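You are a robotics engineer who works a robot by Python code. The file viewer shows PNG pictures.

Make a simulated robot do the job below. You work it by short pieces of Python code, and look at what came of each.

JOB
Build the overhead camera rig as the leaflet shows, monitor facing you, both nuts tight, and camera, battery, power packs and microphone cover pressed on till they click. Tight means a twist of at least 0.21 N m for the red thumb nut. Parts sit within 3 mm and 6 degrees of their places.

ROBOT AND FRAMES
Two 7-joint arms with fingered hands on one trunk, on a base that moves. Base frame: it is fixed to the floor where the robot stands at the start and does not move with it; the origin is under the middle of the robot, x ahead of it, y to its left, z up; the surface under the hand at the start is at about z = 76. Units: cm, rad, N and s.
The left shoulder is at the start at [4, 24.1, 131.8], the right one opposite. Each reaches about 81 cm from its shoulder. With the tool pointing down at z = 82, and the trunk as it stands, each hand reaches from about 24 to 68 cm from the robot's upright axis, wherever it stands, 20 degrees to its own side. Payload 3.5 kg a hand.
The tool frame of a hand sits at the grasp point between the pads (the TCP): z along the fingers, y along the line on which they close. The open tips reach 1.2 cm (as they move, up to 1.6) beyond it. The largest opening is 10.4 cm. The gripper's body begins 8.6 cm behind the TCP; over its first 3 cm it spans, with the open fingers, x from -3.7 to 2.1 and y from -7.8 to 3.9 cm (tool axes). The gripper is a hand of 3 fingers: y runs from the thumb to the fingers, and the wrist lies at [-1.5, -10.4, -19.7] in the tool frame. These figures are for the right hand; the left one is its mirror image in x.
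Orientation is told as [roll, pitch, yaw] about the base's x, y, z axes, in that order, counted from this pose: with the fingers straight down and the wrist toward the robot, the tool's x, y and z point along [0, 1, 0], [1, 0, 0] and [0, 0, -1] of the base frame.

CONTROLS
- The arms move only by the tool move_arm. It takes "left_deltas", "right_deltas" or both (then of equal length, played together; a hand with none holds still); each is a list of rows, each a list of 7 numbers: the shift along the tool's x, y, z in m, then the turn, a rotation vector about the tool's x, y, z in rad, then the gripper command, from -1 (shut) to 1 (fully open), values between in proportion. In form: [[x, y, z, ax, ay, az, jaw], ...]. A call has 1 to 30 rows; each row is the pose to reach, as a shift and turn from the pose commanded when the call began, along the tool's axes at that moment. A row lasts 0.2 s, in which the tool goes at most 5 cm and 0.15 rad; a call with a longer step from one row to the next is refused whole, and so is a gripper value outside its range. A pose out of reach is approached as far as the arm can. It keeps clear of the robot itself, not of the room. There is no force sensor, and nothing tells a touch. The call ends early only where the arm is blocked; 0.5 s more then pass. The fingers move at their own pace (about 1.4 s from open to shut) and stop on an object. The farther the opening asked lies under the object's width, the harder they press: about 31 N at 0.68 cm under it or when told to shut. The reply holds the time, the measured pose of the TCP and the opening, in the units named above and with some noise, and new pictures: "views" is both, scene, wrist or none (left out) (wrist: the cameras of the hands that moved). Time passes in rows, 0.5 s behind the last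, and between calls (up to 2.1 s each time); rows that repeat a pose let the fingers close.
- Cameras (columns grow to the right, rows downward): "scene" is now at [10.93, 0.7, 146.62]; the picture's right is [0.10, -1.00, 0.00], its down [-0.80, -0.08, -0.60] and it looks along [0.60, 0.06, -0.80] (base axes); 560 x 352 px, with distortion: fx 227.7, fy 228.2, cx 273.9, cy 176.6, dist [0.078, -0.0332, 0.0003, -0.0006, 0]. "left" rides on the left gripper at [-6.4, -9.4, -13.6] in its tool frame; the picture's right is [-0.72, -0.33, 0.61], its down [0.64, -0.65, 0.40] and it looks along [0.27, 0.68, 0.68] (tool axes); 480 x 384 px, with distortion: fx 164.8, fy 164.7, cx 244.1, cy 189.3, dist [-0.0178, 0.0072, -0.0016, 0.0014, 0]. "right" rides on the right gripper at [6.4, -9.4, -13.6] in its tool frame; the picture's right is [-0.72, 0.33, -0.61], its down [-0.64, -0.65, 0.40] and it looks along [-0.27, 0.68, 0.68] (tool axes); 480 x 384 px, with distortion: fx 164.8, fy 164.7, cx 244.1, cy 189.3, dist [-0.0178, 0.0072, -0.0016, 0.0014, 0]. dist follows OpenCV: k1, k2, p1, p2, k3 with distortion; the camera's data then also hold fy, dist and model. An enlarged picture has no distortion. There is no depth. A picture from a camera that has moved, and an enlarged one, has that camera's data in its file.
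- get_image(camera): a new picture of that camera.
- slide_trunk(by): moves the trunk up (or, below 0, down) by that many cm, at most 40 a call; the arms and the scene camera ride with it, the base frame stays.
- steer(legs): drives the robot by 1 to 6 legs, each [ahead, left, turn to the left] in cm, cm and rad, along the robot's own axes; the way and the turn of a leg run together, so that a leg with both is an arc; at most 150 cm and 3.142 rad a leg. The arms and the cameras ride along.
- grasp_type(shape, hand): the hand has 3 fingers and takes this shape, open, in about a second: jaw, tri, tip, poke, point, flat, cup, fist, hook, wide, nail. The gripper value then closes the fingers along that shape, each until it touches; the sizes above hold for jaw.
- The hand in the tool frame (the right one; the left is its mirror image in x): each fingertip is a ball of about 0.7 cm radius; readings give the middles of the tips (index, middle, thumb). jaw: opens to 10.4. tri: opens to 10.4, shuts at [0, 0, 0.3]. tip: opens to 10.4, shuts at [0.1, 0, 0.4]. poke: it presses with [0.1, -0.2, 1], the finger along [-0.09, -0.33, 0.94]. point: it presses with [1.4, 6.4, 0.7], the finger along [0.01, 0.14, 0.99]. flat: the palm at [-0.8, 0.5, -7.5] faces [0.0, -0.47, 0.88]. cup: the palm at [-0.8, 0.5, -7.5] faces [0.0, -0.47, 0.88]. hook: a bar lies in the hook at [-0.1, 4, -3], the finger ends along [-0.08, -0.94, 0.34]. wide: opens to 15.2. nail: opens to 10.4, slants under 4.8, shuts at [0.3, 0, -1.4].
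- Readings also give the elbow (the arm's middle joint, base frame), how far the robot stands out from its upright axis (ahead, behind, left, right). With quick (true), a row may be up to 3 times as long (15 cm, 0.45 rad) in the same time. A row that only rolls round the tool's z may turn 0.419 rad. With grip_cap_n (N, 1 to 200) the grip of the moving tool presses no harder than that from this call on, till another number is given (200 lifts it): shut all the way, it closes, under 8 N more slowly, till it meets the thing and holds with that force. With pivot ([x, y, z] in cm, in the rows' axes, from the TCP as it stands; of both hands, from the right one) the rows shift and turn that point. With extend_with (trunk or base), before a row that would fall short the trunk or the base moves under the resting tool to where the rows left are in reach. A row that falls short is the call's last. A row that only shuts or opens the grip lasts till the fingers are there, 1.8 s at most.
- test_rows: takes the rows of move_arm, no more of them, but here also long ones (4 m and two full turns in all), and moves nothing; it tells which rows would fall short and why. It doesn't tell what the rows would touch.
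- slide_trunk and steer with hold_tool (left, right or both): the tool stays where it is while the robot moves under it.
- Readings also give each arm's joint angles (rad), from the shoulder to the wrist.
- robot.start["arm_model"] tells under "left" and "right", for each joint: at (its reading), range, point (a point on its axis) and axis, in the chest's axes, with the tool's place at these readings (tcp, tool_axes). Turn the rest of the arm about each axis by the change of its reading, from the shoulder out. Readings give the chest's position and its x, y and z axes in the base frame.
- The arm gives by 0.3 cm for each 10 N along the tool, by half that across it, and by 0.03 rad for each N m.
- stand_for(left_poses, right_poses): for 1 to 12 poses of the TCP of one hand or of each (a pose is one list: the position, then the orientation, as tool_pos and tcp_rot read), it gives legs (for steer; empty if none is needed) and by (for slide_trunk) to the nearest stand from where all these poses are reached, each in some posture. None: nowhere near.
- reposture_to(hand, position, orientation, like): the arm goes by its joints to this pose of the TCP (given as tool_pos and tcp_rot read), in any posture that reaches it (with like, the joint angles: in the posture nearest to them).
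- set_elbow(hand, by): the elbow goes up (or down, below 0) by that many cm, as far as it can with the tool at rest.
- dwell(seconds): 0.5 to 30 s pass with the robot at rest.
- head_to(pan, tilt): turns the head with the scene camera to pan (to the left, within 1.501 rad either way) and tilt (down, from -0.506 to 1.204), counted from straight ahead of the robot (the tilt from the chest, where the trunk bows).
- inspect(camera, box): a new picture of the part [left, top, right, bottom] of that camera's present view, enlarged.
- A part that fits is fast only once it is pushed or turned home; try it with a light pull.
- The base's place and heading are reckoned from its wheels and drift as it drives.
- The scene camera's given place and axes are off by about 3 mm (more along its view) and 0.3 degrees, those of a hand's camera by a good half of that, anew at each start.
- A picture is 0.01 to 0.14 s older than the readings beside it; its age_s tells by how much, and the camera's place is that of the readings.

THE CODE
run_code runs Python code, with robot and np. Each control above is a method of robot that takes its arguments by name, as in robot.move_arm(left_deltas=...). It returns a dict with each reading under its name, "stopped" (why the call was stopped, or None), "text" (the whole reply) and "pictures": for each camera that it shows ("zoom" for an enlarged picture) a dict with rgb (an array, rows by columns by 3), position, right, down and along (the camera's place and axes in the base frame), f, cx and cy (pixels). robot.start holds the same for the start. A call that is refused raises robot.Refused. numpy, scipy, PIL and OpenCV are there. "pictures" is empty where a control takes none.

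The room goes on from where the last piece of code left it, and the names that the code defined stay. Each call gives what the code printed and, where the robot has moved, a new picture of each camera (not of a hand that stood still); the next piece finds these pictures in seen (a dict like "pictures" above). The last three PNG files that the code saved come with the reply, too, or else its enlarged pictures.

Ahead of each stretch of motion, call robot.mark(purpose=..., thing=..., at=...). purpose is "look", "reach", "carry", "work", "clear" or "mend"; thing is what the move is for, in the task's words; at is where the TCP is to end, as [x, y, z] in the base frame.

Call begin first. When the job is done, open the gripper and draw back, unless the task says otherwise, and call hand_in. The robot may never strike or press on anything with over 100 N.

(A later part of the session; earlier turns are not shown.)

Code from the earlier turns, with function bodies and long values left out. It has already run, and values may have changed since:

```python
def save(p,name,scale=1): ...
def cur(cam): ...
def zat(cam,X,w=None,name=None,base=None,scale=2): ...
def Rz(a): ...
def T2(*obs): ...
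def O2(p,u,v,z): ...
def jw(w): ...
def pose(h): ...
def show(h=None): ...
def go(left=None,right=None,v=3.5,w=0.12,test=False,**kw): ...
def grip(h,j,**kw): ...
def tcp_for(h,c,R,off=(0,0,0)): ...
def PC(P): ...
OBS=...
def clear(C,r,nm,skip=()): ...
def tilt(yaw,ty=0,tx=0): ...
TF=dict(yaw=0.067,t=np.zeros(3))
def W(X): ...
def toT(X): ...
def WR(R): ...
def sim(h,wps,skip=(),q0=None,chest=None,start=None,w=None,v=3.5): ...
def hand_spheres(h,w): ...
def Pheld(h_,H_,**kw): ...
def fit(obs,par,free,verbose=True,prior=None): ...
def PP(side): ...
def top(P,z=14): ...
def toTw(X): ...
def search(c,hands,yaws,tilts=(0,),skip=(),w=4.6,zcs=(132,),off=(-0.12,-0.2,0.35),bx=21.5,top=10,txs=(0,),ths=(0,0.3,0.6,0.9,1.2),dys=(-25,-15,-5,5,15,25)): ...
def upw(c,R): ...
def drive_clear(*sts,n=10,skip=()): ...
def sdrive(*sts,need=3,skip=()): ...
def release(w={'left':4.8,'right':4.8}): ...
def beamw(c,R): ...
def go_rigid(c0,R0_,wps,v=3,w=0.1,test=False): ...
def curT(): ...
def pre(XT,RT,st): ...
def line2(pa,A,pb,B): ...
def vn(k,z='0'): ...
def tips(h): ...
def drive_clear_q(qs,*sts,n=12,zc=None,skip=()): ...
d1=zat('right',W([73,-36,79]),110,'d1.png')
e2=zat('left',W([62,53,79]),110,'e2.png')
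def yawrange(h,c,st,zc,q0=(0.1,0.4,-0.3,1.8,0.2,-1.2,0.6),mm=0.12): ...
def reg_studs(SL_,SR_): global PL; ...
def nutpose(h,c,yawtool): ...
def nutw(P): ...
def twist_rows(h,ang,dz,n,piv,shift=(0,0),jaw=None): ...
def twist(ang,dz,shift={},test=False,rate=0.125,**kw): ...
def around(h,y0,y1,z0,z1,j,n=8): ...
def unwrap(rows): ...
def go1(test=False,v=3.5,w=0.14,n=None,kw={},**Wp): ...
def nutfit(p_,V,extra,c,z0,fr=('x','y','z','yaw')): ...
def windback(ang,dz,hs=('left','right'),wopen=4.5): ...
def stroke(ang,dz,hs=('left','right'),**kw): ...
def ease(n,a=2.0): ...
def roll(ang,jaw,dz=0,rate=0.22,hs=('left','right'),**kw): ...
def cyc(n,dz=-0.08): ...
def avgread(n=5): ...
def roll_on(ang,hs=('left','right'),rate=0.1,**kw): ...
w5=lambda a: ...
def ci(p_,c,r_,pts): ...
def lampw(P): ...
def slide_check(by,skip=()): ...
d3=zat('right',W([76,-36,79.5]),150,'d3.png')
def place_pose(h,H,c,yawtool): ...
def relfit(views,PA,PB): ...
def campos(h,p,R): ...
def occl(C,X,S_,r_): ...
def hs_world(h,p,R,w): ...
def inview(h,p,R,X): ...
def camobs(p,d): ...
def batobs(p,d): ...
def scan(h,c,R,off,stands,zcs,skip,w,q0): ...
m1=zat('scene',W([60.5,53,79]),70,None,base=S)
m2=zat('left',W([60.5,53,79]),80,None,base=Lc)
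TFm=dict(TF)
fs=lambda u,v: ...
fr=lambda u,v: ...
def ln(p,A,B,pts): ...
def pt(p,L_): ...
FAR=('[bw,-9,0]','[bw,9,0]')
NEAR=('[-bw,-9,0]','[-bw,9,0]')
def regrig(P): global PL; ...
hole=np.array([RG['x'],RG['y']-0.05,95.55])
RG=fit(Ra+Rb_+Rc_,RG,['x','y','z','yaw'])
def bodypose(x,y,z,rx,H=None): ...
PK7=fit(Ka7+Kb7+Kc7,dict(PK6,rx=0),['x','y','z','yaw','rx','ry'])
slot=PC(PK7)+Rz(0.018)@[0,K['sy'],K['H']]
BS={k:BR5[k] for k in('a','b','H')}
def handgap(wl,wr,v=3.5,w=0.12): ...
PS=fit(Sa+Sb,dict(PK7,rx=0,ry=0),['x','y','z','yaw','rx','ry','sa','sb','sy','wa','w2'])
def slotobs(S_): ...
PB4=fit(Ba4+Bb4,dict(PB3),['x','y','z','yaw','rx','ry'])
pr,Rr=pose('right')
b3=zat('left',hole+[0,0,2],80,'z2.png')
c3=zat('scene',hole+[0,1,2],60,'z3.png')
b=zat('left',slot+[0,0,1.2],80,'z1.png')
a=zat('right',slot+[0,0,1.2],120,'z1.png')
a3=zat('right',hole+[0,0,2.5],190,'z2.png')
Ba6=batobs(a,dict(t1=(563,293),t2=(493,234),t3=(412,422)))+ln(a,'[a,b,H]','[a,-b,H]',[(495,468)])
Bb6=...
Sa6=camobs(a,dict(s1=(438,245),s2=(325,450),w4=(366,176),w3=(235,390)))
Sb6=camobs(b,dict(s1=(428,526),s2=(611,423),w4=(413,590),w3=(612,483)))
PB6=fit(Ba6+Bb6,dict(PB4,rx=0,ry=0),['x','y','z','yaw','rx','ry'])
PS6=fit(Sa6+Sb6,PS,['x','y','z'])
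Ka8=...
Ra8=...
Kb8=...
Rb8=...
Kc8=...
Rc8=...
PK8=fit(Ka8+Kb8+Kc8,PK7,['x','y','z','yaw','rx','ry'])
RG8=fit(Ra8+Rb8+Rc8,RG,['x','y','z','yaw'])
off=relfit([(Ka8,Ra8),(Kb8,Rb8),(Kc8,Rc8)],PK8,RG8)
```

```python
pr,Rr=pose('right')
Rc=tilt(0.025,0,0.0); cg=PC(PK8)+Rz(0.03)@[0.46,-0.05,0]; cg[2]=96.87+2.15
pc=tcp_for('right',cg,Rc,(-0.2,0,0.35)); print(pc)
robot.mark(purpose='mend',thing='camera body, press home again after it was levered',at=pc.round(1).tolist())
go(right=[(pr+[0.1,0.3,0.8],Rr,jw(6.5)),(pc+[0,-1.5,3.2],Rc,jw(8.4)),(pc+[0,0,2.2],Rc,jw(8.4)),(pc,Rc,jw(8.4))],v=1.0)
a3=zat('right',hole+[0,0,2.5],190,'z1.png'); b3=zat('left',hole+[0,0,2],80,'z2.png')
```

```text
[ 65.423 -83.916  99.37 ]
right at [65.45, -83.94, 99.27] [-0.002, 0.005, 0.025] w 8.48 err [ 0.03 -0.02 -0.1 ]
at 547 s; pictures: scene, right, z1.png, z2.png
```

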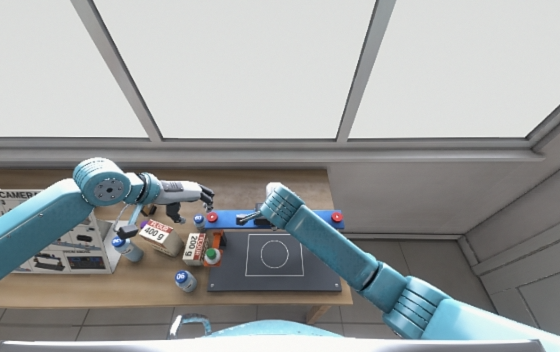

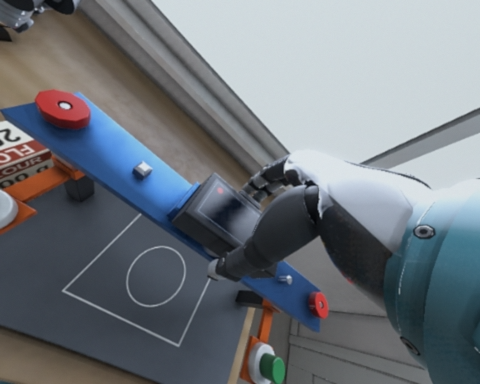

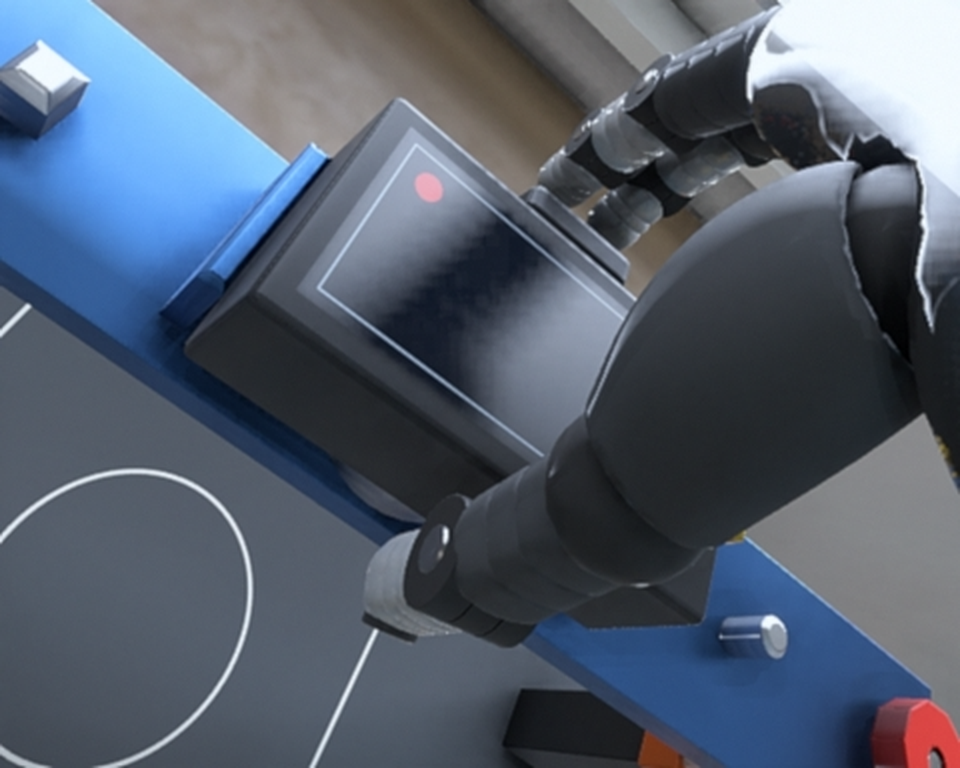

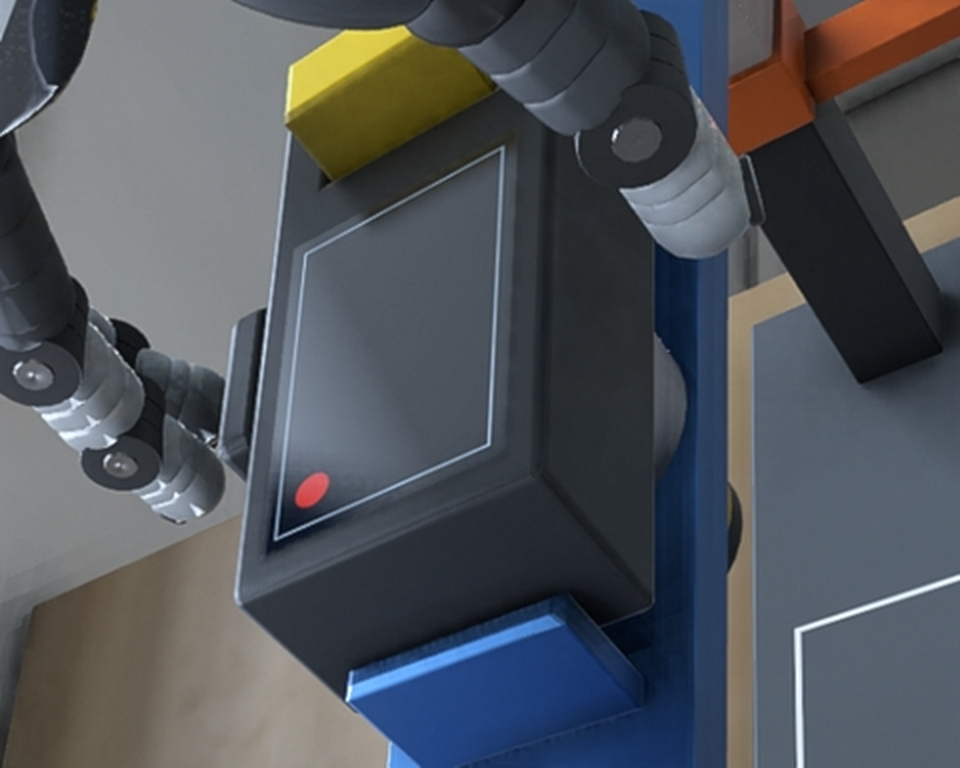

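```python
grip('right',-1,grip_cap_n=20)
pr,Rr=pose('right'); zg=pr[2]
robot.mark(purpose='work',thing='camera body, press till it clicks',at=pr.round(1).tolist())
go(right=[(pr+[-0.05,0,-0.9],Rr,-1)],v=0.2); print('went down',zg-pose('right')[0][2])
b4=zat('left',hole+[0,0,2],80,'z1.png')
```

```text
right grip 6.06 [65.44, -83.93, 99.29] [-0.002, 0.005, 0.025] [[0.62, 3.56, 0.33], [-1.08, 3.69, 0.41], [0.05, -3.85, 0.32]]
right at [65.45, -83.95, 99.22] [0.002, -0.006, 0.025] w 5.84 err [ 0.06 -0.02  0.83]
went down 0.07000000000000739
at 550 s; pictures: scene, right, z1.png
```

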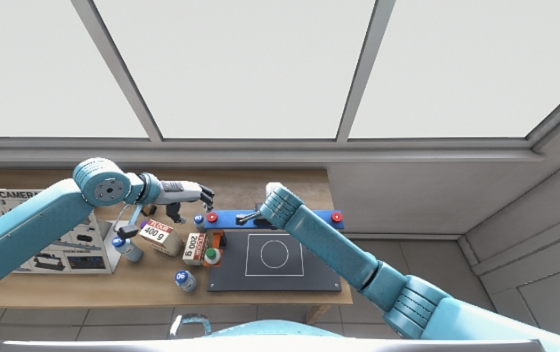

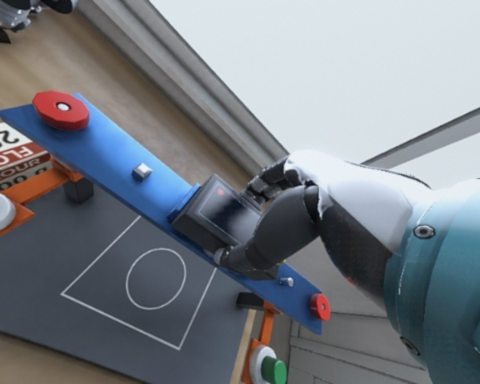

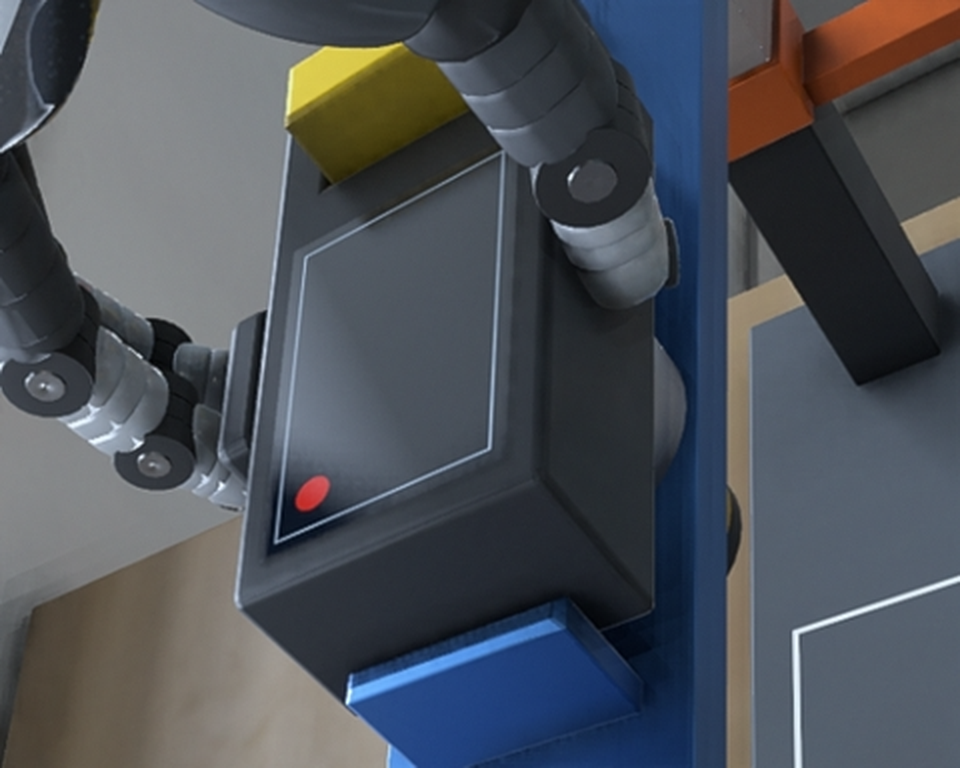

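```python
pr,Rr=pose('right'); zp=pr[2]
robot.mark(purpose='work',thing='camera body, light pull to test the click',at=(pr+[0,0,0.3]).round(1).tolist())
go(right=[(pr+[0.05,0,1.45],Rr,-1)],v=0.3); print('rose',pose('right')[0][2]-zp)
b5=zat('left',hole+[0,0,2],80,'z1.png')
```

```text
right at [65.43, -83.89, 99.43] [-0.003, 0.004, 0.027] w 5.78 err [-0.07  0.06 -1.24]
rose 0.21000000000000796
at 552 s; pictures: scene, right, z1.png
```

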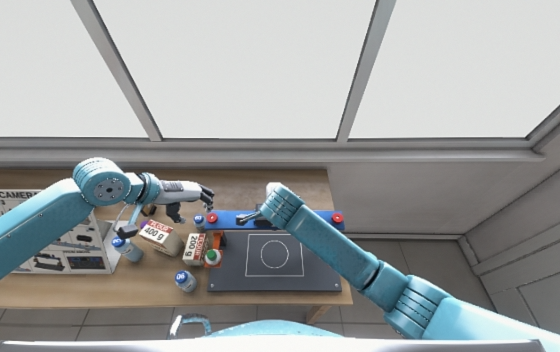

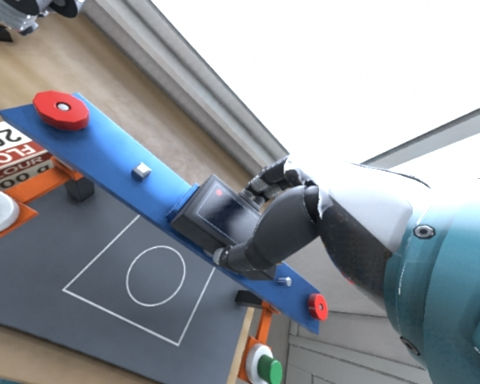

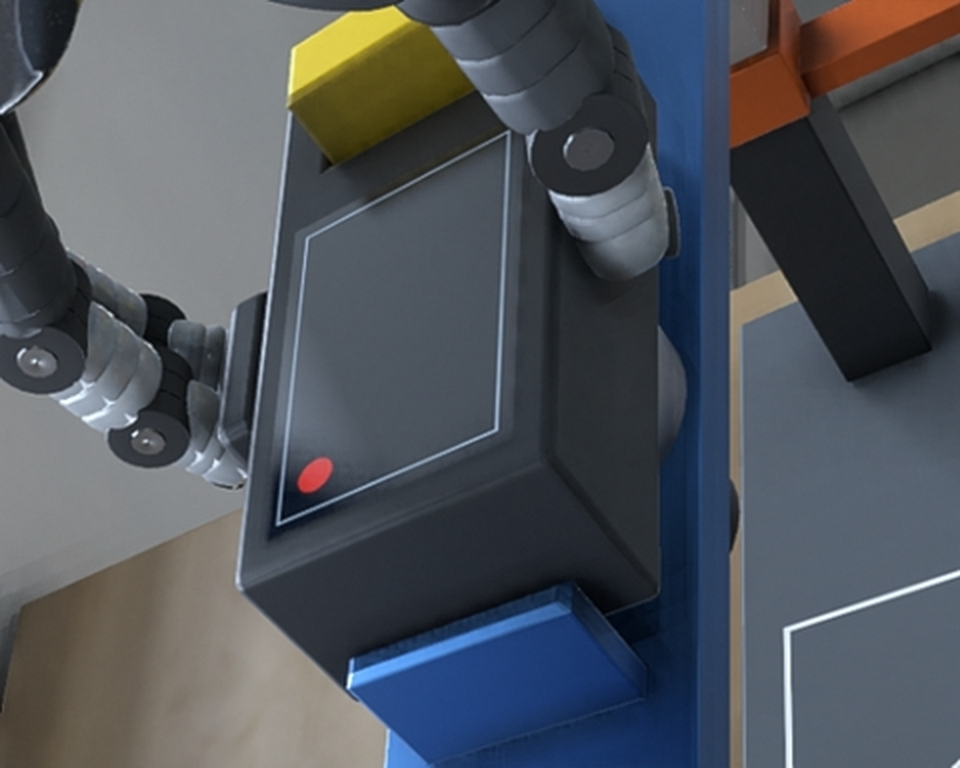

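```python
pr,Rr=pose('right')
robot.mark(purpose='clear',thing='camera body',at=(pr+[0,0,6]).round(1).tolist())
go(right=[(pr+[0,0,-0.7],Rr,-1)],v=0.25)
release({'right':8.0})
OBS['battery']=('box',[61.7,-91.4,101],np.eye(3),[1.6,0.7,0.8])
save(m1,'z1.png',2); save(m2,'z2.png',2); save(e2,'z3.png',2)
```

```text
right at [65.57, -83.96, 99.19] [-0.001, 0.001, 0.027] w 5.76 err [ 0.14 -0.07  0.46]
{'right': (8.16, [65.47, -83.9, 99.08])}
at 554 s; pictures: scene, right, z1.png, z2.png, z3.png
```

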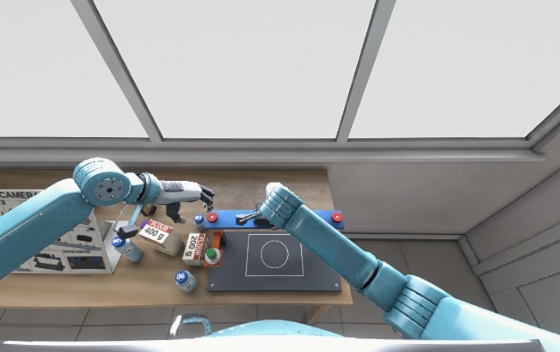

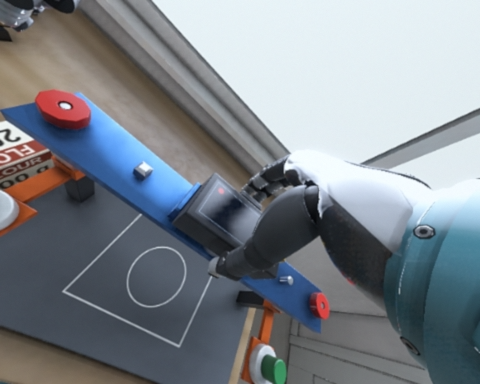

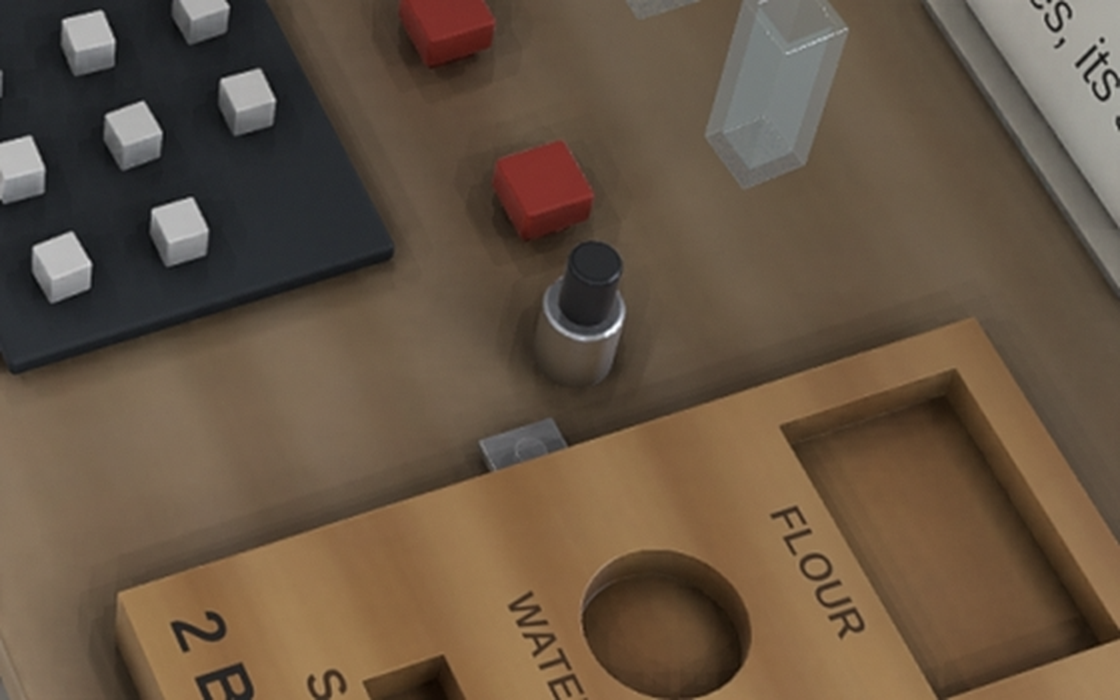

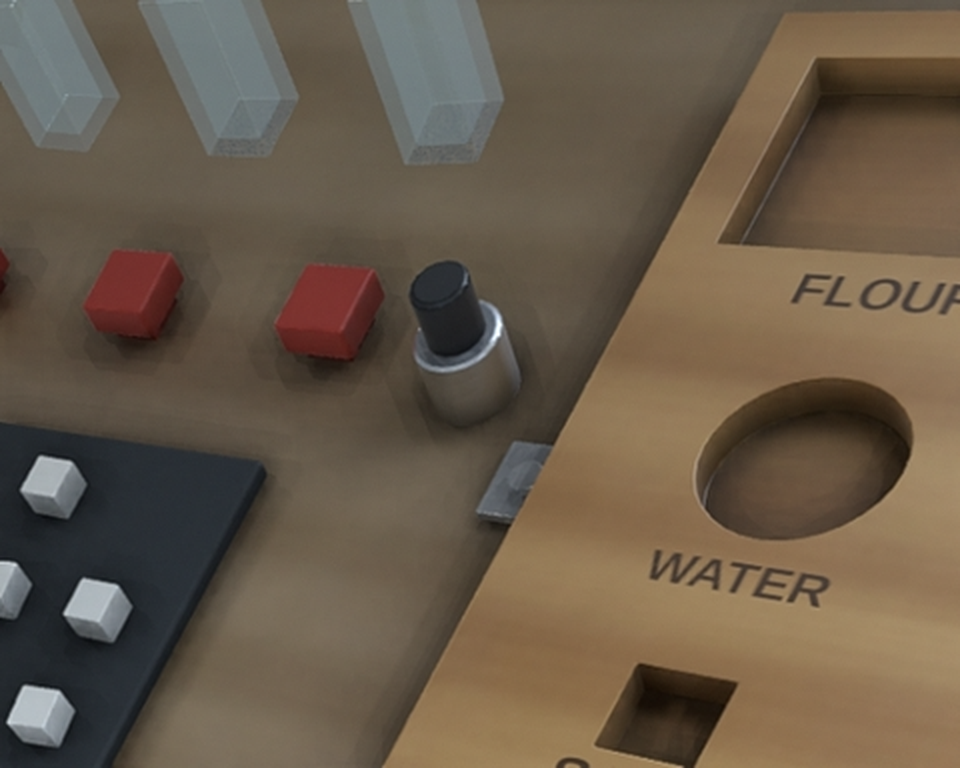

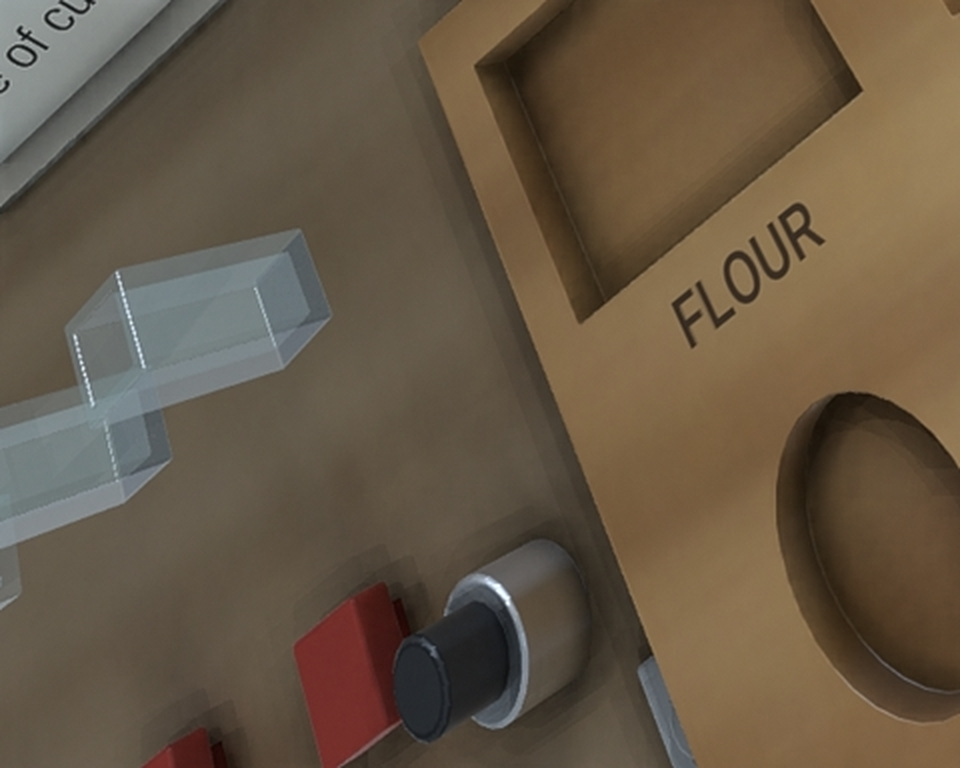

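```python
om=ci(m1,'[0,0,H]','r',[(595,241),(621,262),(596,283),(569,262)])+ci(m1,'[0,0,h]','R',[(543,305),(583,341),(626,312),(555,330),(612,335)])+ci(m1,'[0,0,0]','R',[(575,388),(545,372),(607,377)])
om+=ci(m2,'[0,0,H]','r',[(411,292),(448,261),(469,278),(432,308),(425,269)])+ci(m2,'[0,0,h]','R',[(414,352),(445,373),(485,358),(504,320)])+ci(m2,'[0,0,0]','R',[(465,425),(505,408),(521,378),(440,415)])
Wm=lambda X:Rz(TFm['yaw'])@np.array(X,float)+TFm['t']; Tm=lambda X:Rz(-TFm['yaw'])@(np.array(X,float)-TFm['t'])
g=Wm([60.5,53,76.15]); MC=fit(om,dict(x=g[0],y=g[1],z=76.15,yaw=0,H=5.7,h=3,r=0.9,R=1.4),['x','y','z','H','h','r','R'])
MC=fit(om,dict(MC,z=76.15),['x','y','H','h','r','R'])
print('mic T',Tm(PC(MC)))
for nm,A,B in(('stopper',(543,178),(330,297)),('tube base',(757,150),(452,131))):
    X,res=T2((m1,*A),(m2,*B)); print(nm,Tm(X),res)
print('tube top',Tm(O2(m1,800,15,83)), 'board corner',Tm(O2(m1,975,319,78.5)),Tm(O2(m1,119,593,78.5)))
```

```text
x=-19.440(13.137) y=-41.707(1.82) z=78.279(0.667) H=4.434(0.868) h=2.762(0.113) r=126.681(7.896) R=125.621(7.904) | rms 0.069 max 0.21@6
x=-41.891(9.755) y=-37.957(1.85) H=6.753(0.601) h=2.900(0.123) r=139.306(6.613) R=139.800(6.599) | rms 0.066 max 0.23@6
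mic T [-44.676 -37.312  76.15 ]
stopper [62.024 57.814 80.414] [0.12, 0.12]
tube base [70.177 58.687 77.075] [0.04, 0.04]
tube top [70.73 59.19 83.  ] board corner [72.613 50.16  78.5  ] [45.53  50.296 78.5  ]
at 554 s; pictures: none, as the robot has not moved
```

```python
X,res=T2((m1,595,262),(m2,440,284)); print(Tm(X),res)
MC=fit(om,dict(x=X[0],y=X[1],z=X[2]-5.7,yaw=0,H=5.7,h=3,r=0.9,R=1.4),['x','y','z','H','h','r','R'],prior={'r':(0.9,0.3),'R':(1.4,0.3)})
print('mic T',Tm(PC(MC)))
for p_,u,v in((m1,595,262),(m2,440,284)): print(Tm(O2(p_,u,v,76.15+MC['H'])))
for p_,u,v in((m1,543,178),(m2,330,297)): print('stopper',Tm(O2(p_,u,v,79)))
```

```text
[61.197 53.469 82.61 ] [0.03, 0.03]
x=61.114(0.042) y=56.109(0.045) z=77.869(0.09) H=4.695(0.041) h=2.415(0.035) r=0.731(0.011) R=1.178(0.012) | rms 0.023 max 0.07@26
mic T [61.228 53.479 77.869]
[61.963 54.483 80.845]
[62.396 54.445 80.845]
stopper [62.64  58.794 79.   ]
stopper [62.95  58.566 79.   ]
at 554 s; pictures: none, as the robot has not moved
```

```python
OBS['stopper']=('box',[62.4,58.5,77.6],np.eye(3),[1.3,1.3,1.5]); OBS['tube']=('box',[70.6,65,80],np.eye(3),[1.3,7.5,4]); OBS['board']=('box',[59,32,77.3],np.eye(3),[13.6,18.1,1.2]); OBS['tray']=('box',[50,66,77],np.eye(3),[6,9,1.2])
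cm=np.array([61.8,54.2,78.0])
for yaw in(-0.3,0):
    print('mic yaw',yaw); scan('left',cm,tilt(yaw),(-0.2,0,0.35),[(x,y,0) for x in(19.5,21.5) for y in(14,18,22,26)],(143,),(),4.0,[0,0.7,-0.3,1.2,0.8,-0.5,-0.3])
save(d1,'z1.png',2); save(d3,'z2.png',2)
```

```text
mic yaw -0.3
5.9 (19.5, 18, 0) 143
      (0.66, (14.5, 'tray', 'wrist'), [0.26, 0.28, 0.1, 0.69, 1.02, -0.57, -1.17])
      (0.66, (14.5, 'tray', 'wrist'), [0.28, 0.41, -0.3, 0.69, 1.3, -0.43, -1.05])
      (0.66, (14.6, 'tray', 'wrist'), [0.34, 0.52, -0.7, 0.69, 1.62, -0.3, -1.0])
5.9 (19.5, 22, 0) 143
      (0.61, (14.6, 'tray', 'wrist'), [0.21, 0.2, 0.1, 0.82, 0.84, -0.56, -1.0])
      (0.77, (14.8, 'tray', 'wrist'), [0.22, 0.37, -0.3, 0.82, 1.03, -0.42, -0.78])
      (0.79, (15.0, 'tray', 'wrist'), [0.3, 0.5, -0.7, 0.82, 1.18, -0.27, -0.56])
5.9 (19.5, 26, 0) 143
      (0.53, (14.7, 'tray', 'wrist'), [0.17, 0.13, 0.1, 0.9, 0.68, -0.55, -0.88])
      (0.71, (15.0, 'tray', 'wrist'), [0.19, 0.31, -0.3, 0.9, 0.79, -0.42, -0.57])
      (0.85, (15.4, 'tray', 'wrist'), [0.28, 0.45, -0.7, 0.9, 0.81, -0.29, -0.2])
5.9 (21.5, 14, 0) 143
      (0.62, (14.4, 'tray', 'wrist'), [0.24, 0.36, 0.1, 0.65, 1.18, -0.6, -1.3])
      (0.62, (14.4, 'tray', 'wrist'), [0.26, 0.48, -0.3, 0.65, 1.52, -0.46, -1.24])
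      (0.62, (14.4, 'tray', 'wrist'), [0.32, 0.59, -0.7, 0.65, 1.93, -0.34, -1.29])
mic yaw 0
5.9 (19.5, 14, 0) 143
      (0.68, (14.8, 'tray', 'wrist'), [0.24, 0.3, 0.1, 0.71, 0.84, -0.43, -0.76])
      (0.68, (15.0, 'tray', 'wrist'), [0.25, 0.44, -0.3, 0.71, 0.99, -0.31, -0.5])
      (0.68, (15.4, 'tray', 'wrist'), [0.32, 0.55, -0.7, 0.71, 1.06, -0.19, -0.2])
5.9 (19.5, 18, 0) 143
      (0.63, (15.0, 'tray', 'wrist'), [0.18, 0.22, 0.1, 0.85, 0.6, -0.44, -0.54])
      (0.79, (15.5, 'tray', 'wrist'), [0.2, 0.39, -0.3, 0.85, 0.63, -0.33, -0.15])
      (0.81, (15.2, 'board', 'wrist'), [0.28, 0.53, -0.7, 0.84, 0.51, -0.24, 0.35])
5.9 (19.5, 22, 0) 143
      (0.55, (15.2, 'tray', 'wrist'), [0.14, 0.15, 0.1, 0.93, 0.41, -0.45, -0.39])
      (0.73, (15.5, 'board', 'wrist'), [0.16, 0.33, -0.3, 0.93, 0.37, -0.37, 0.08])
      (0.89, (15.0, 'board', 'wrist'), [0.25, 0.48, -0.7, 0.93, 0.23, -0.32, 0.61])
5.9 (21.5, 14, 0) 143
      (0.71, (14.8, 'tray', 'wrist'), [0.14, 0.31, 0.1, 0.84, 0.8, -0.45, -0.69])
      (0.8, (15.2, 'tray', 'wrist'), [0.16, 0.47, -0.3, 0.84, 0.89, -0.31, -0.36])
      (0.8, (15.6, 'board', 'wrist'), [0.24, 0.6, -0.7, 0.83, 0.83, -0.18, 0.06])
at 554 s; pictures: z1.png, z2.png
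```

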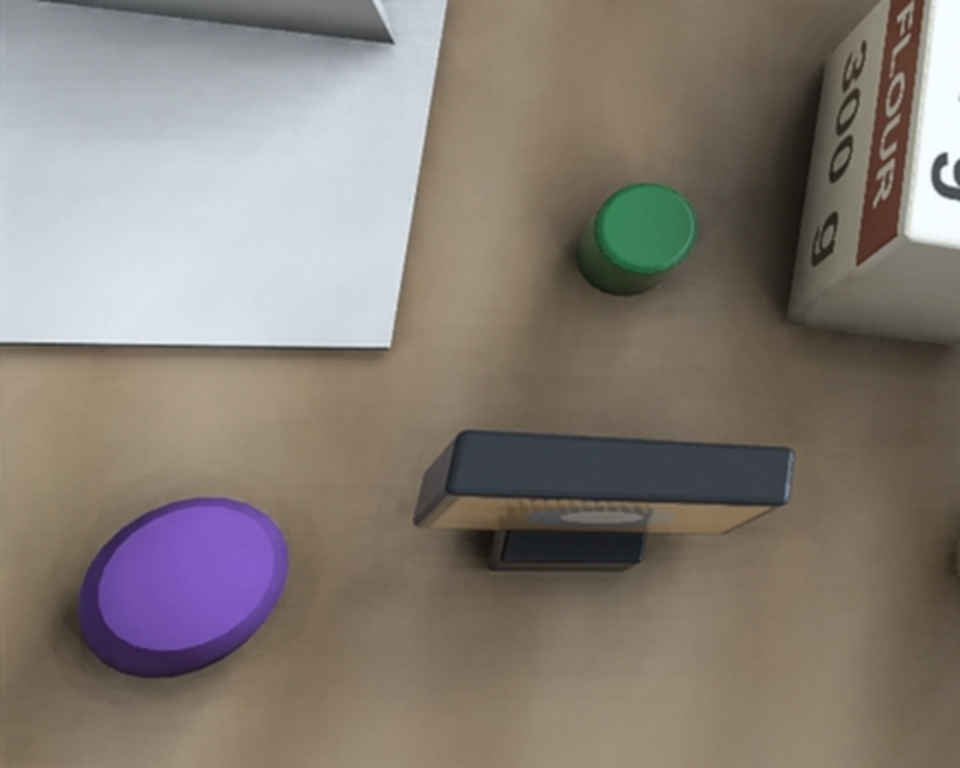

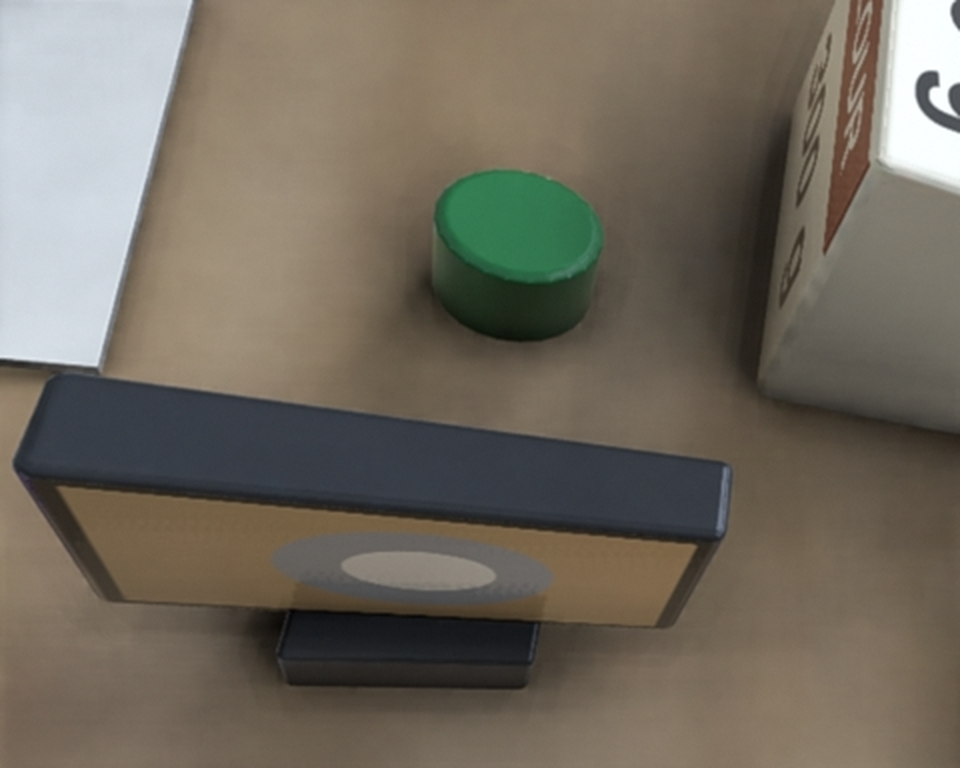

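```python
cmon=np.array([75.45,-38.85,80.8]); Rm=tilt(np.pi/2-0.1)
p=tcp_for('right',cmon,Rm,(-0.2,0,0.35)); s=hand_spheres('right',3.6)
print(min(clear(p+[0,0,dz]+s[:,:3]@Rm.T,s[:,3],['hand']*(len(s)-3)+['cam']*3,('mon',))[:3] for dz in(0,3,6,10,15,20,25)))
scan('right',cmon,Rm,(-0.2,0,0.35),[(21.5,y,th) for y in(-50,-45,-40,-35,-30) for th in(0.6,0.75,0.9,1.05)],(143,),('mon',),3.6,[0,0.9,-0.3,1.0,1.8,-0.8,-1.3])
```

```text
[(3.2, 'fl300', 'hand'), (4.6, 'cover', 'hand'), (6.1, 'fl400', 'cam')]
5.9 (21.5, -50, 0.9) 143
      (0.72, (10.7, 'postL', 'fore'), [0.26, 0.32, 0.1, 0.8, 1.03, -0.8, -1.33])
      (0.77, (10.7, 'postL', 'fore'), [0.27, 0.47, -0.3, 0.8, 1.34, -0.64, -1.23])
      (0.77, (10.8, 'leaflet', 'wrist'), [0.35, 0.6, -0.7, 0.8, 1.68, -0.49, -1.21])
5.9 (21.5, -50, 1.05) 143
      (0.84, (10.0, 'postL', 'fore'), [0.03, 0.44, 0.1, 0.98, 1.18, -0.73, -1.22])
      (0.94, (10.8, 'leaflet', 'wrist'), [0.06, 0.63, -0.3, 0.98, 1.49, -0.53, -1.13])
      (0.94, (10.8, 'leaflet', 'wrist'), [0.16, 0.78, -0.7, 0.98, 1.86, -0.35, -1.18])
5.9 (21.5, -45, 0.75) 143
      (0.66, (11.1, 'leaflet', 'wrist'), [0.35, 0.27, 0.1, 0.69, 1.0, -0.86, -1.47])
      (0.65, (11.0, 'leaflet', 'wrist'), [0.37, 0.41, -0.3, 0.69, 1.33, -0.73, -1.39])
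      (0.66, (11.0, 'leaflet', 'wrist'), [0.44, 0.52, -0.7, 0.69, 1.69, -0.59, -1.38])
5.9 (21.5, -45, 0.9) 143
      (0.79, (10.8, 'postL', 'fore'), [0.13, 0.39, 0.1, 0.91, 1.14, -0.82, -1.35])
      (0.88, (10.9, 'leaflet', 'wrist'), [0.15, 0.57, -0.3, 0.91, 1.47, -0.63, -1.27])
      (0.87, (10.9, 'leaflet', 'wrist'), [0.24, 0.71, -0.7, 0.91, 1.82, -0.46, -1.3])
at 554 s; pictures: none, as the robot has not moved
```

```python
stMic=(20.5,19,0); stM=(21,-42,0.85)
pl,Rl=pose('left'); pr,Rr=pose('right')
pq,Rq=pre([57.5,54,102],tilt(-0.3),stMic); pp,Rp=pre([72.5,-39,106.5],Rm,stM); print(toT(pq),toT(pp))
wl=[(pq,Rq,jw(4.2))]
wr=[(pr+[0,0,5.5],Rr,jw(8)),(W([59,-98,107.5]),WR(tilt(0.2)),jw(6)),(pp,Rp,jw(3.8))]
ql=sim('left',wl); qr=sim('right',wr,skip=('camera','walls')); sim('right',wr[1:],start=wr[0][:2]); t=go(left=wl,right=wr,test=True)
drive_clear_q({'left':ql,'right':qr},stMic,n=30)
if 'every row' in t['text']:
    robot.mark(purpose='reach',thing='microphone',at=W([61.8,54.2,78.4]).round(1).tolist())
    go(left=wl,right=wr,v=3.0); show(); drive_clear(stMic,n=30)
    S=cur('scene'); rigS2=zat('scene',hole+[0,0,2],110,'z1.png',base=S); TFp=dict(TF); TFp['t']=TF['t'].copy()
```

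```text
[ 56.17  -52.346 102.   ] [  55.873 -124.06   106.5  ]
sim left end q [-0.12  1.14 -0.33  2.01  0.75 -0.74  0.36] [(6.4, 'postL', 'hand', [58.0, -65.0, 104.0]), (7.6, 'beam', 'hand', [57.0, -62.0, 104.0]), (8.4, 'walls', 'hand', [58.0, -66.0, 105.0]), (12.5, 'camera', 'hand', [58.0, -66.0, 105.0])]
sim right end q [-0.19  1.36 -0.21  1.96  1.37 -0.64 -0.28] [(3.5, 'battery', 'hand', [62.0, -87.0, 100.0]), (3.7, 'beam', 'hand', [62.0, -87.0, 100.0]), (9.4, 'postR', 'hand', [58.0, -104.0, 107.0]), (15.2, 'packR', 'hand', [58.0, -104.0, 107.0])]
sim right end q [-0.19  1.36 -0.22  1.96  1.38 -0.63 -0.28] [(3.5, 'battery', 'hand', [61.0, -90.0, 106.0]), (3.7, 'camera', 'hand', [62.0, -88.0, 105.0]), (6.2, 'walls', 'hand', [62.0, -88.0, 105.0]), (8.4, 'beam', 'hand', [62.0, -88.0, 105.0])]
15 rows: every row is in reach
left fingertips at the last pose, as now bent (base frame): [[62.0, -50.6, 101.7], [62.5, -49.0, 101.8], [55.9, -48.2, 101.9]]
right fingertips at the last pose, as now bent (base frame): [[63.0, -117.6, 106.2], [64.0, -119.0, 106.2], [55.7, -123.7, 106.3]]
left (4.8, 'leaflet', 'hand') right (3.7, 'battery', 'hand') max x 20.5
left at [59.2, -49.16, 102.03] [0.001, 0.001, -0.293] w 4.3 err [ 0.11 -0.02  0.03]
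right at [59.55, -120.8, 106.44] [0.001, -0.003, 0.64] w 3.96 err [-0.14  0.06 -0.06]
left [59.2, -49.16, 102.03] [0.001, 0.001, -0.293] w 4.3 q [-0.12, 1.147, -0.332, 2.007, 0.761, -0.738, 0.347] el [24.82, -33.44, 129.56]
right [59.55, -120.8, 106.44] [0.001, -0.003, 0.64] w 3.96 q [-0.133, 1.417, -0.319, 1.969, 1.393, -0.571, -0.257] el [27.94, -138.13, 136.96]
t 558.8 base [22.76, -84.84, 0.019] chest [23.22, -84.42, 142.88] out [43.9, 24.0, 58.7, 60.4]
drive clear (3.9, 'battery', 'hand', 'right') max base x 20.5
at 559 s; pictures: scene, right, left, z1.png
```

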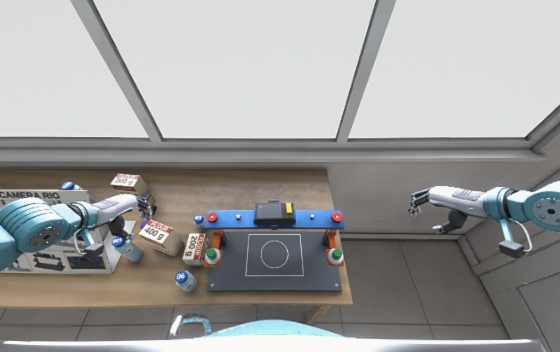

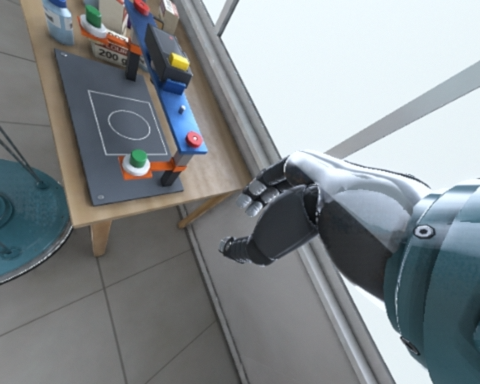

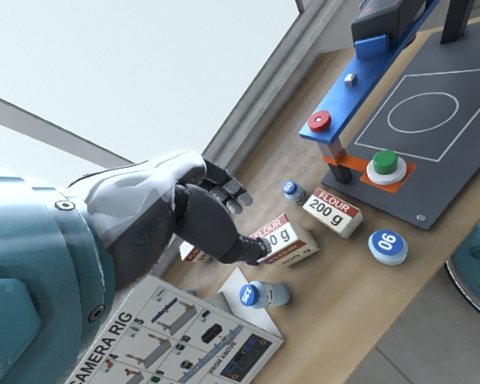

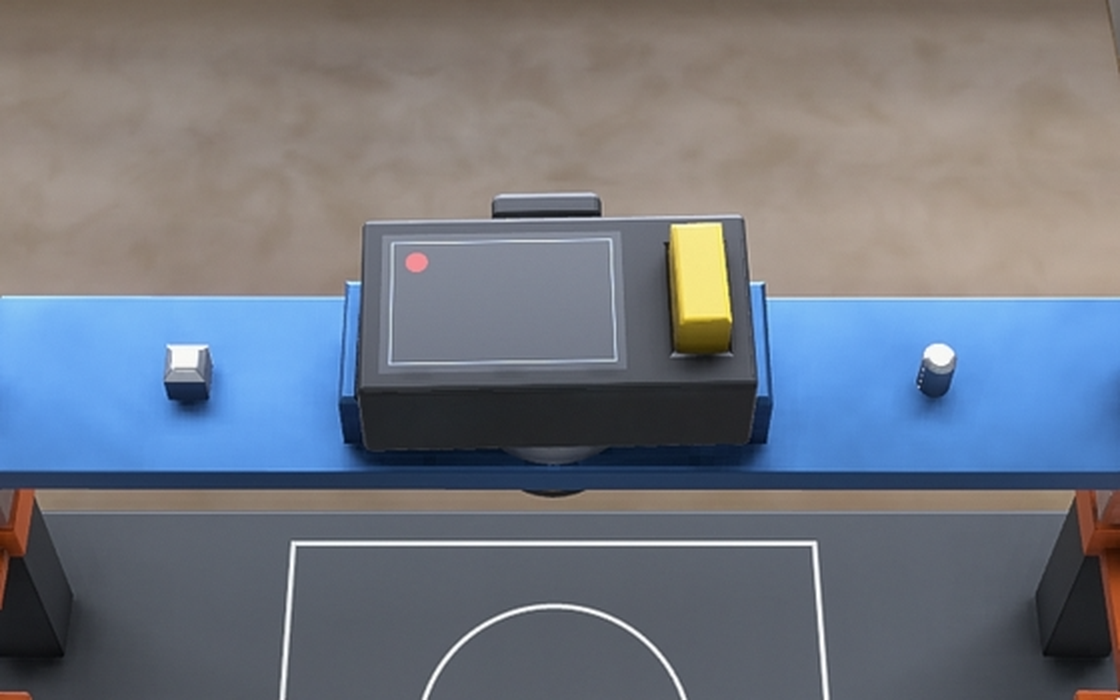

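```python
sdrive(stMic); print(curT())
Lc=cur('left'); l1=zat('left',W([61.8,54.2,78.5]),80,'z1.png',base=Lc); S=cur('scene'); s1=zat('scene',W([61.8,54.2,78.5]),70,'z2.png',base=S)
```

```text
drive clear (5.1, 'leaflet', 'hand', 'left') max base x 20.5
left [61.21, 54.95, 102.11] [0.006, 0.0, -0.319] w 4.3 q [-0.12, 1.147, -0.332, 2.007, 0.761, -0.737, 0.347] el [27.72, 71.79, 128.94]
right [59.54, -16.79, 106.47] [0.0, -0.005, 0.612] w 3.96 q [-0.133, 1.417, -0.319, 1.969, 1.393, -0.571, -0.257] el [28.0, -33.15, 136.95]
t 564.4 base [23.98, 20.74, -0.013] chest [24.38, 20.65, 142.86] out [43.9, 24.0, 58.6, 60.5]
[21.945 17.974 -0.026]
at 564 s; pictures: scene, right, left, z1.png, z2.png
```

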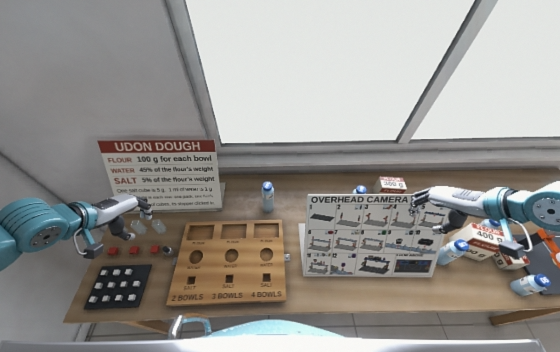

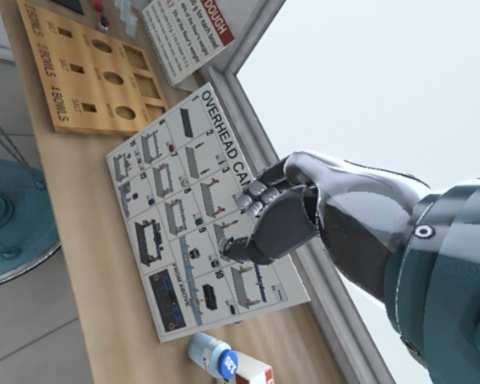

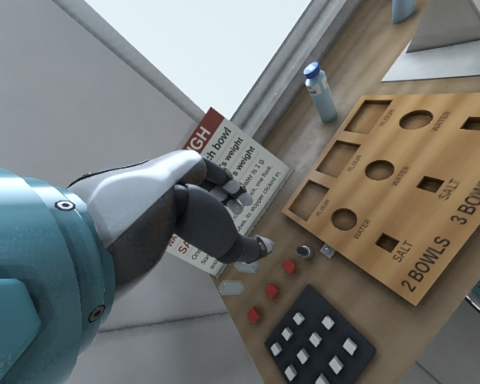

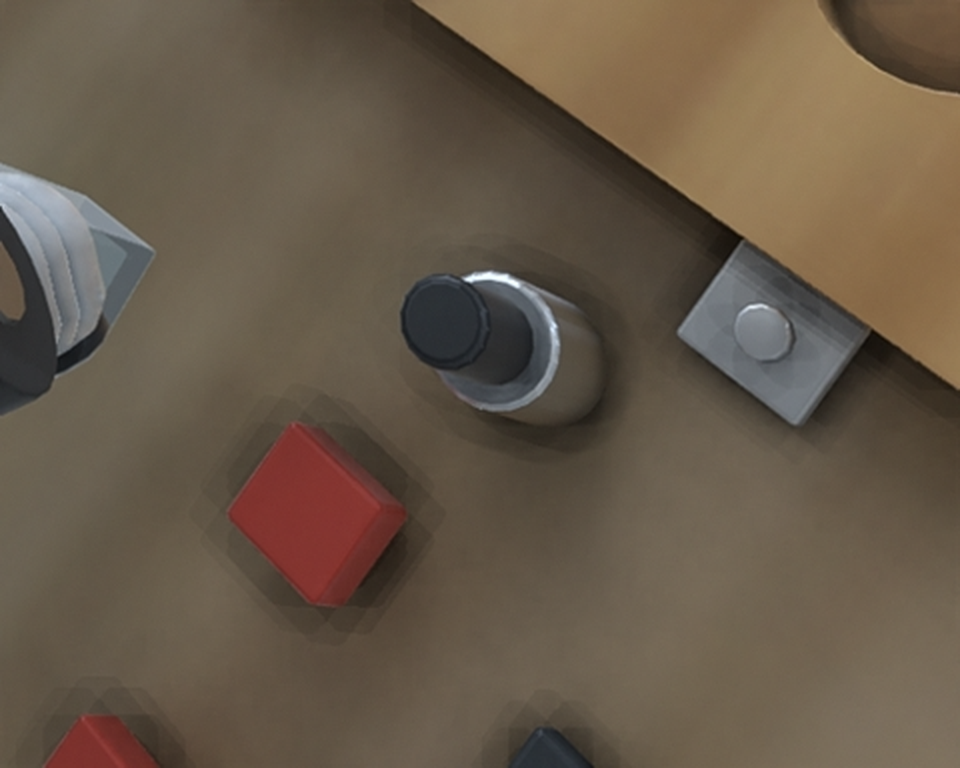

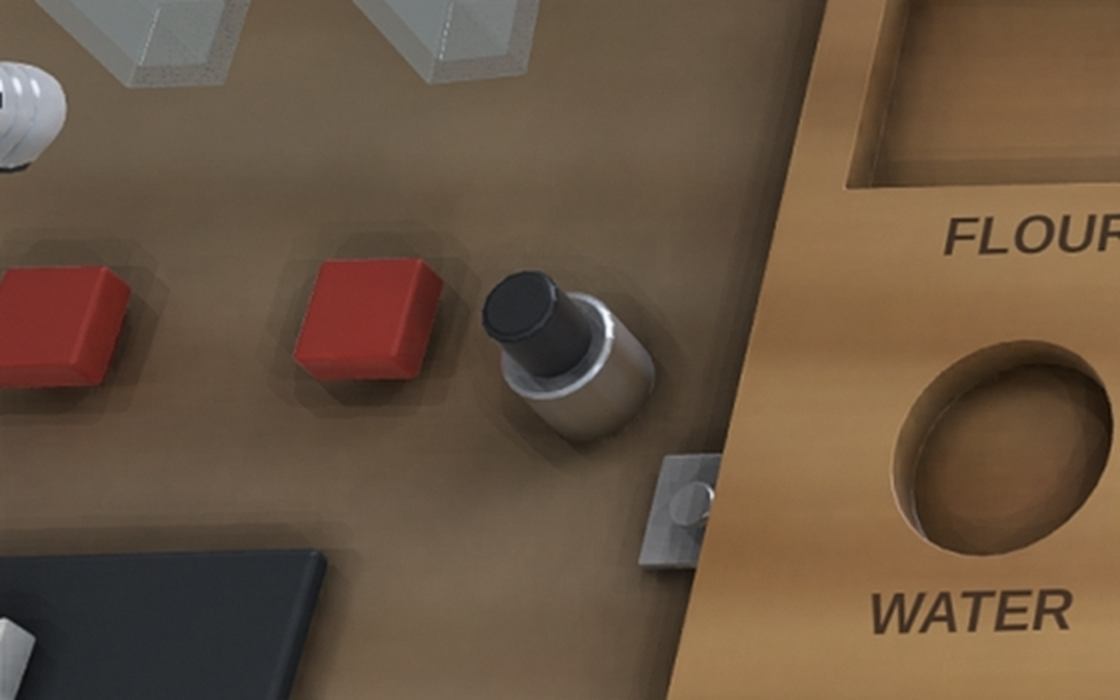

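```python
X,res=T2((l1,445,321),(s1,519,305)); print(X,res)
o1_=ci(l1,'[0,0,H-0.05]','r',[(401,320),(412,288),(443,273),(415,357),(440,370)])+ci(l1,'[0,0,h]','r',[(532,345),(520,372),(495,384)])+ci(l1,'[0,0,h-0.1]','R',[(490,271),(535,292),(559,345),(540,393),(495,412),(455,394)])+ci(l1,'[0,0,0.05]','R',[(606,365),(595,402),(555,426)])
o2_=ci(s1,'[0,0,H-0.05]','r',[(482,315),(497,283),(528,271)])+ci(s1,'[0,0,h]','r',[(591,335),(577,365),(545,378)])+ci(s1,'[0,0,h-0.1]','R',[(503,365),(545,400),(595,375),(614,325),(585,294)])+ci(s1,'[0,0,0.05]','R',[(655,375),(635,422),(585,444)])
MC=fit(o1_+o2_,dict(x=X[0],y=X[1],z=X[2]-4.8,yaw=0,H=4.8,h=2.5,r=0.75,R=1.21),['x','y','z','H','h','r','R'])
M1=fit(o1_,dict(MC,z=76.15),['x','y','H','h','r','R']); print(toT(PC(M1)))
TF['t']=TF['t']+np.r_[(PC(M1)-W([61.8,54.2,76.15]))[:2],0]
Rg=tilt(-0.25+TF['yaw']); pg=tcp_for('left',top(M1,M1['h']-0.65),Rg,(-0.2,-0.05,0.35)); print(pg)
wl=[(pg+[0,0,9],Rg,jw(4.4)),(pg+[0,0,5],Rg,jw(4.4))]
sim('left',wl+[(pg,Rg,jw(4.4))])
go(left=wl,v=3.2)
l2=zat('left',top(M1,2.5),90,'z1.png')
```

```text
[62.777 56.459 82.624] [0.01, 0.01]
x=62.876(0.019) y=56.519(0.015) z=77.492(0.062) H=5.037(0.063) h=2.770(0.047) r=0.727(0.012) R=1.138(0.009) | rms 0.037 max 0.12@30
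x=63.441(0.025) y=56.707(0.013) H=4.836(0.099) h=2.713(0.075) r=0.781(0.017) R=1.194(0.014) | rms 0.011 max 0.03@3
[61.855 53.441 76.15 ]
[63.442 56.501 78.563]
sim left end q [ 0.28  0.67 -0.91  0.93  1.14 -0.15 -0.24] [(1.8, 'board', 'hand', [62.0, 54.0, 79.0]), (2.3, 'stopper', 'hand', [62.0, 54.0, 79.0]), (2.7, 'tray', 'hand', [62.0, 54.0, 79.0]), (3.9, 'tube', 'hand', [62.0, 54.0, 79.0])]
left at [63.24, 56.52, 83.55] [-0.006, -0.001, -0.239] w 4.4 err [-0.2   0.02 -0.01]
at 566 s; pictures: scene, left, z1.png
```

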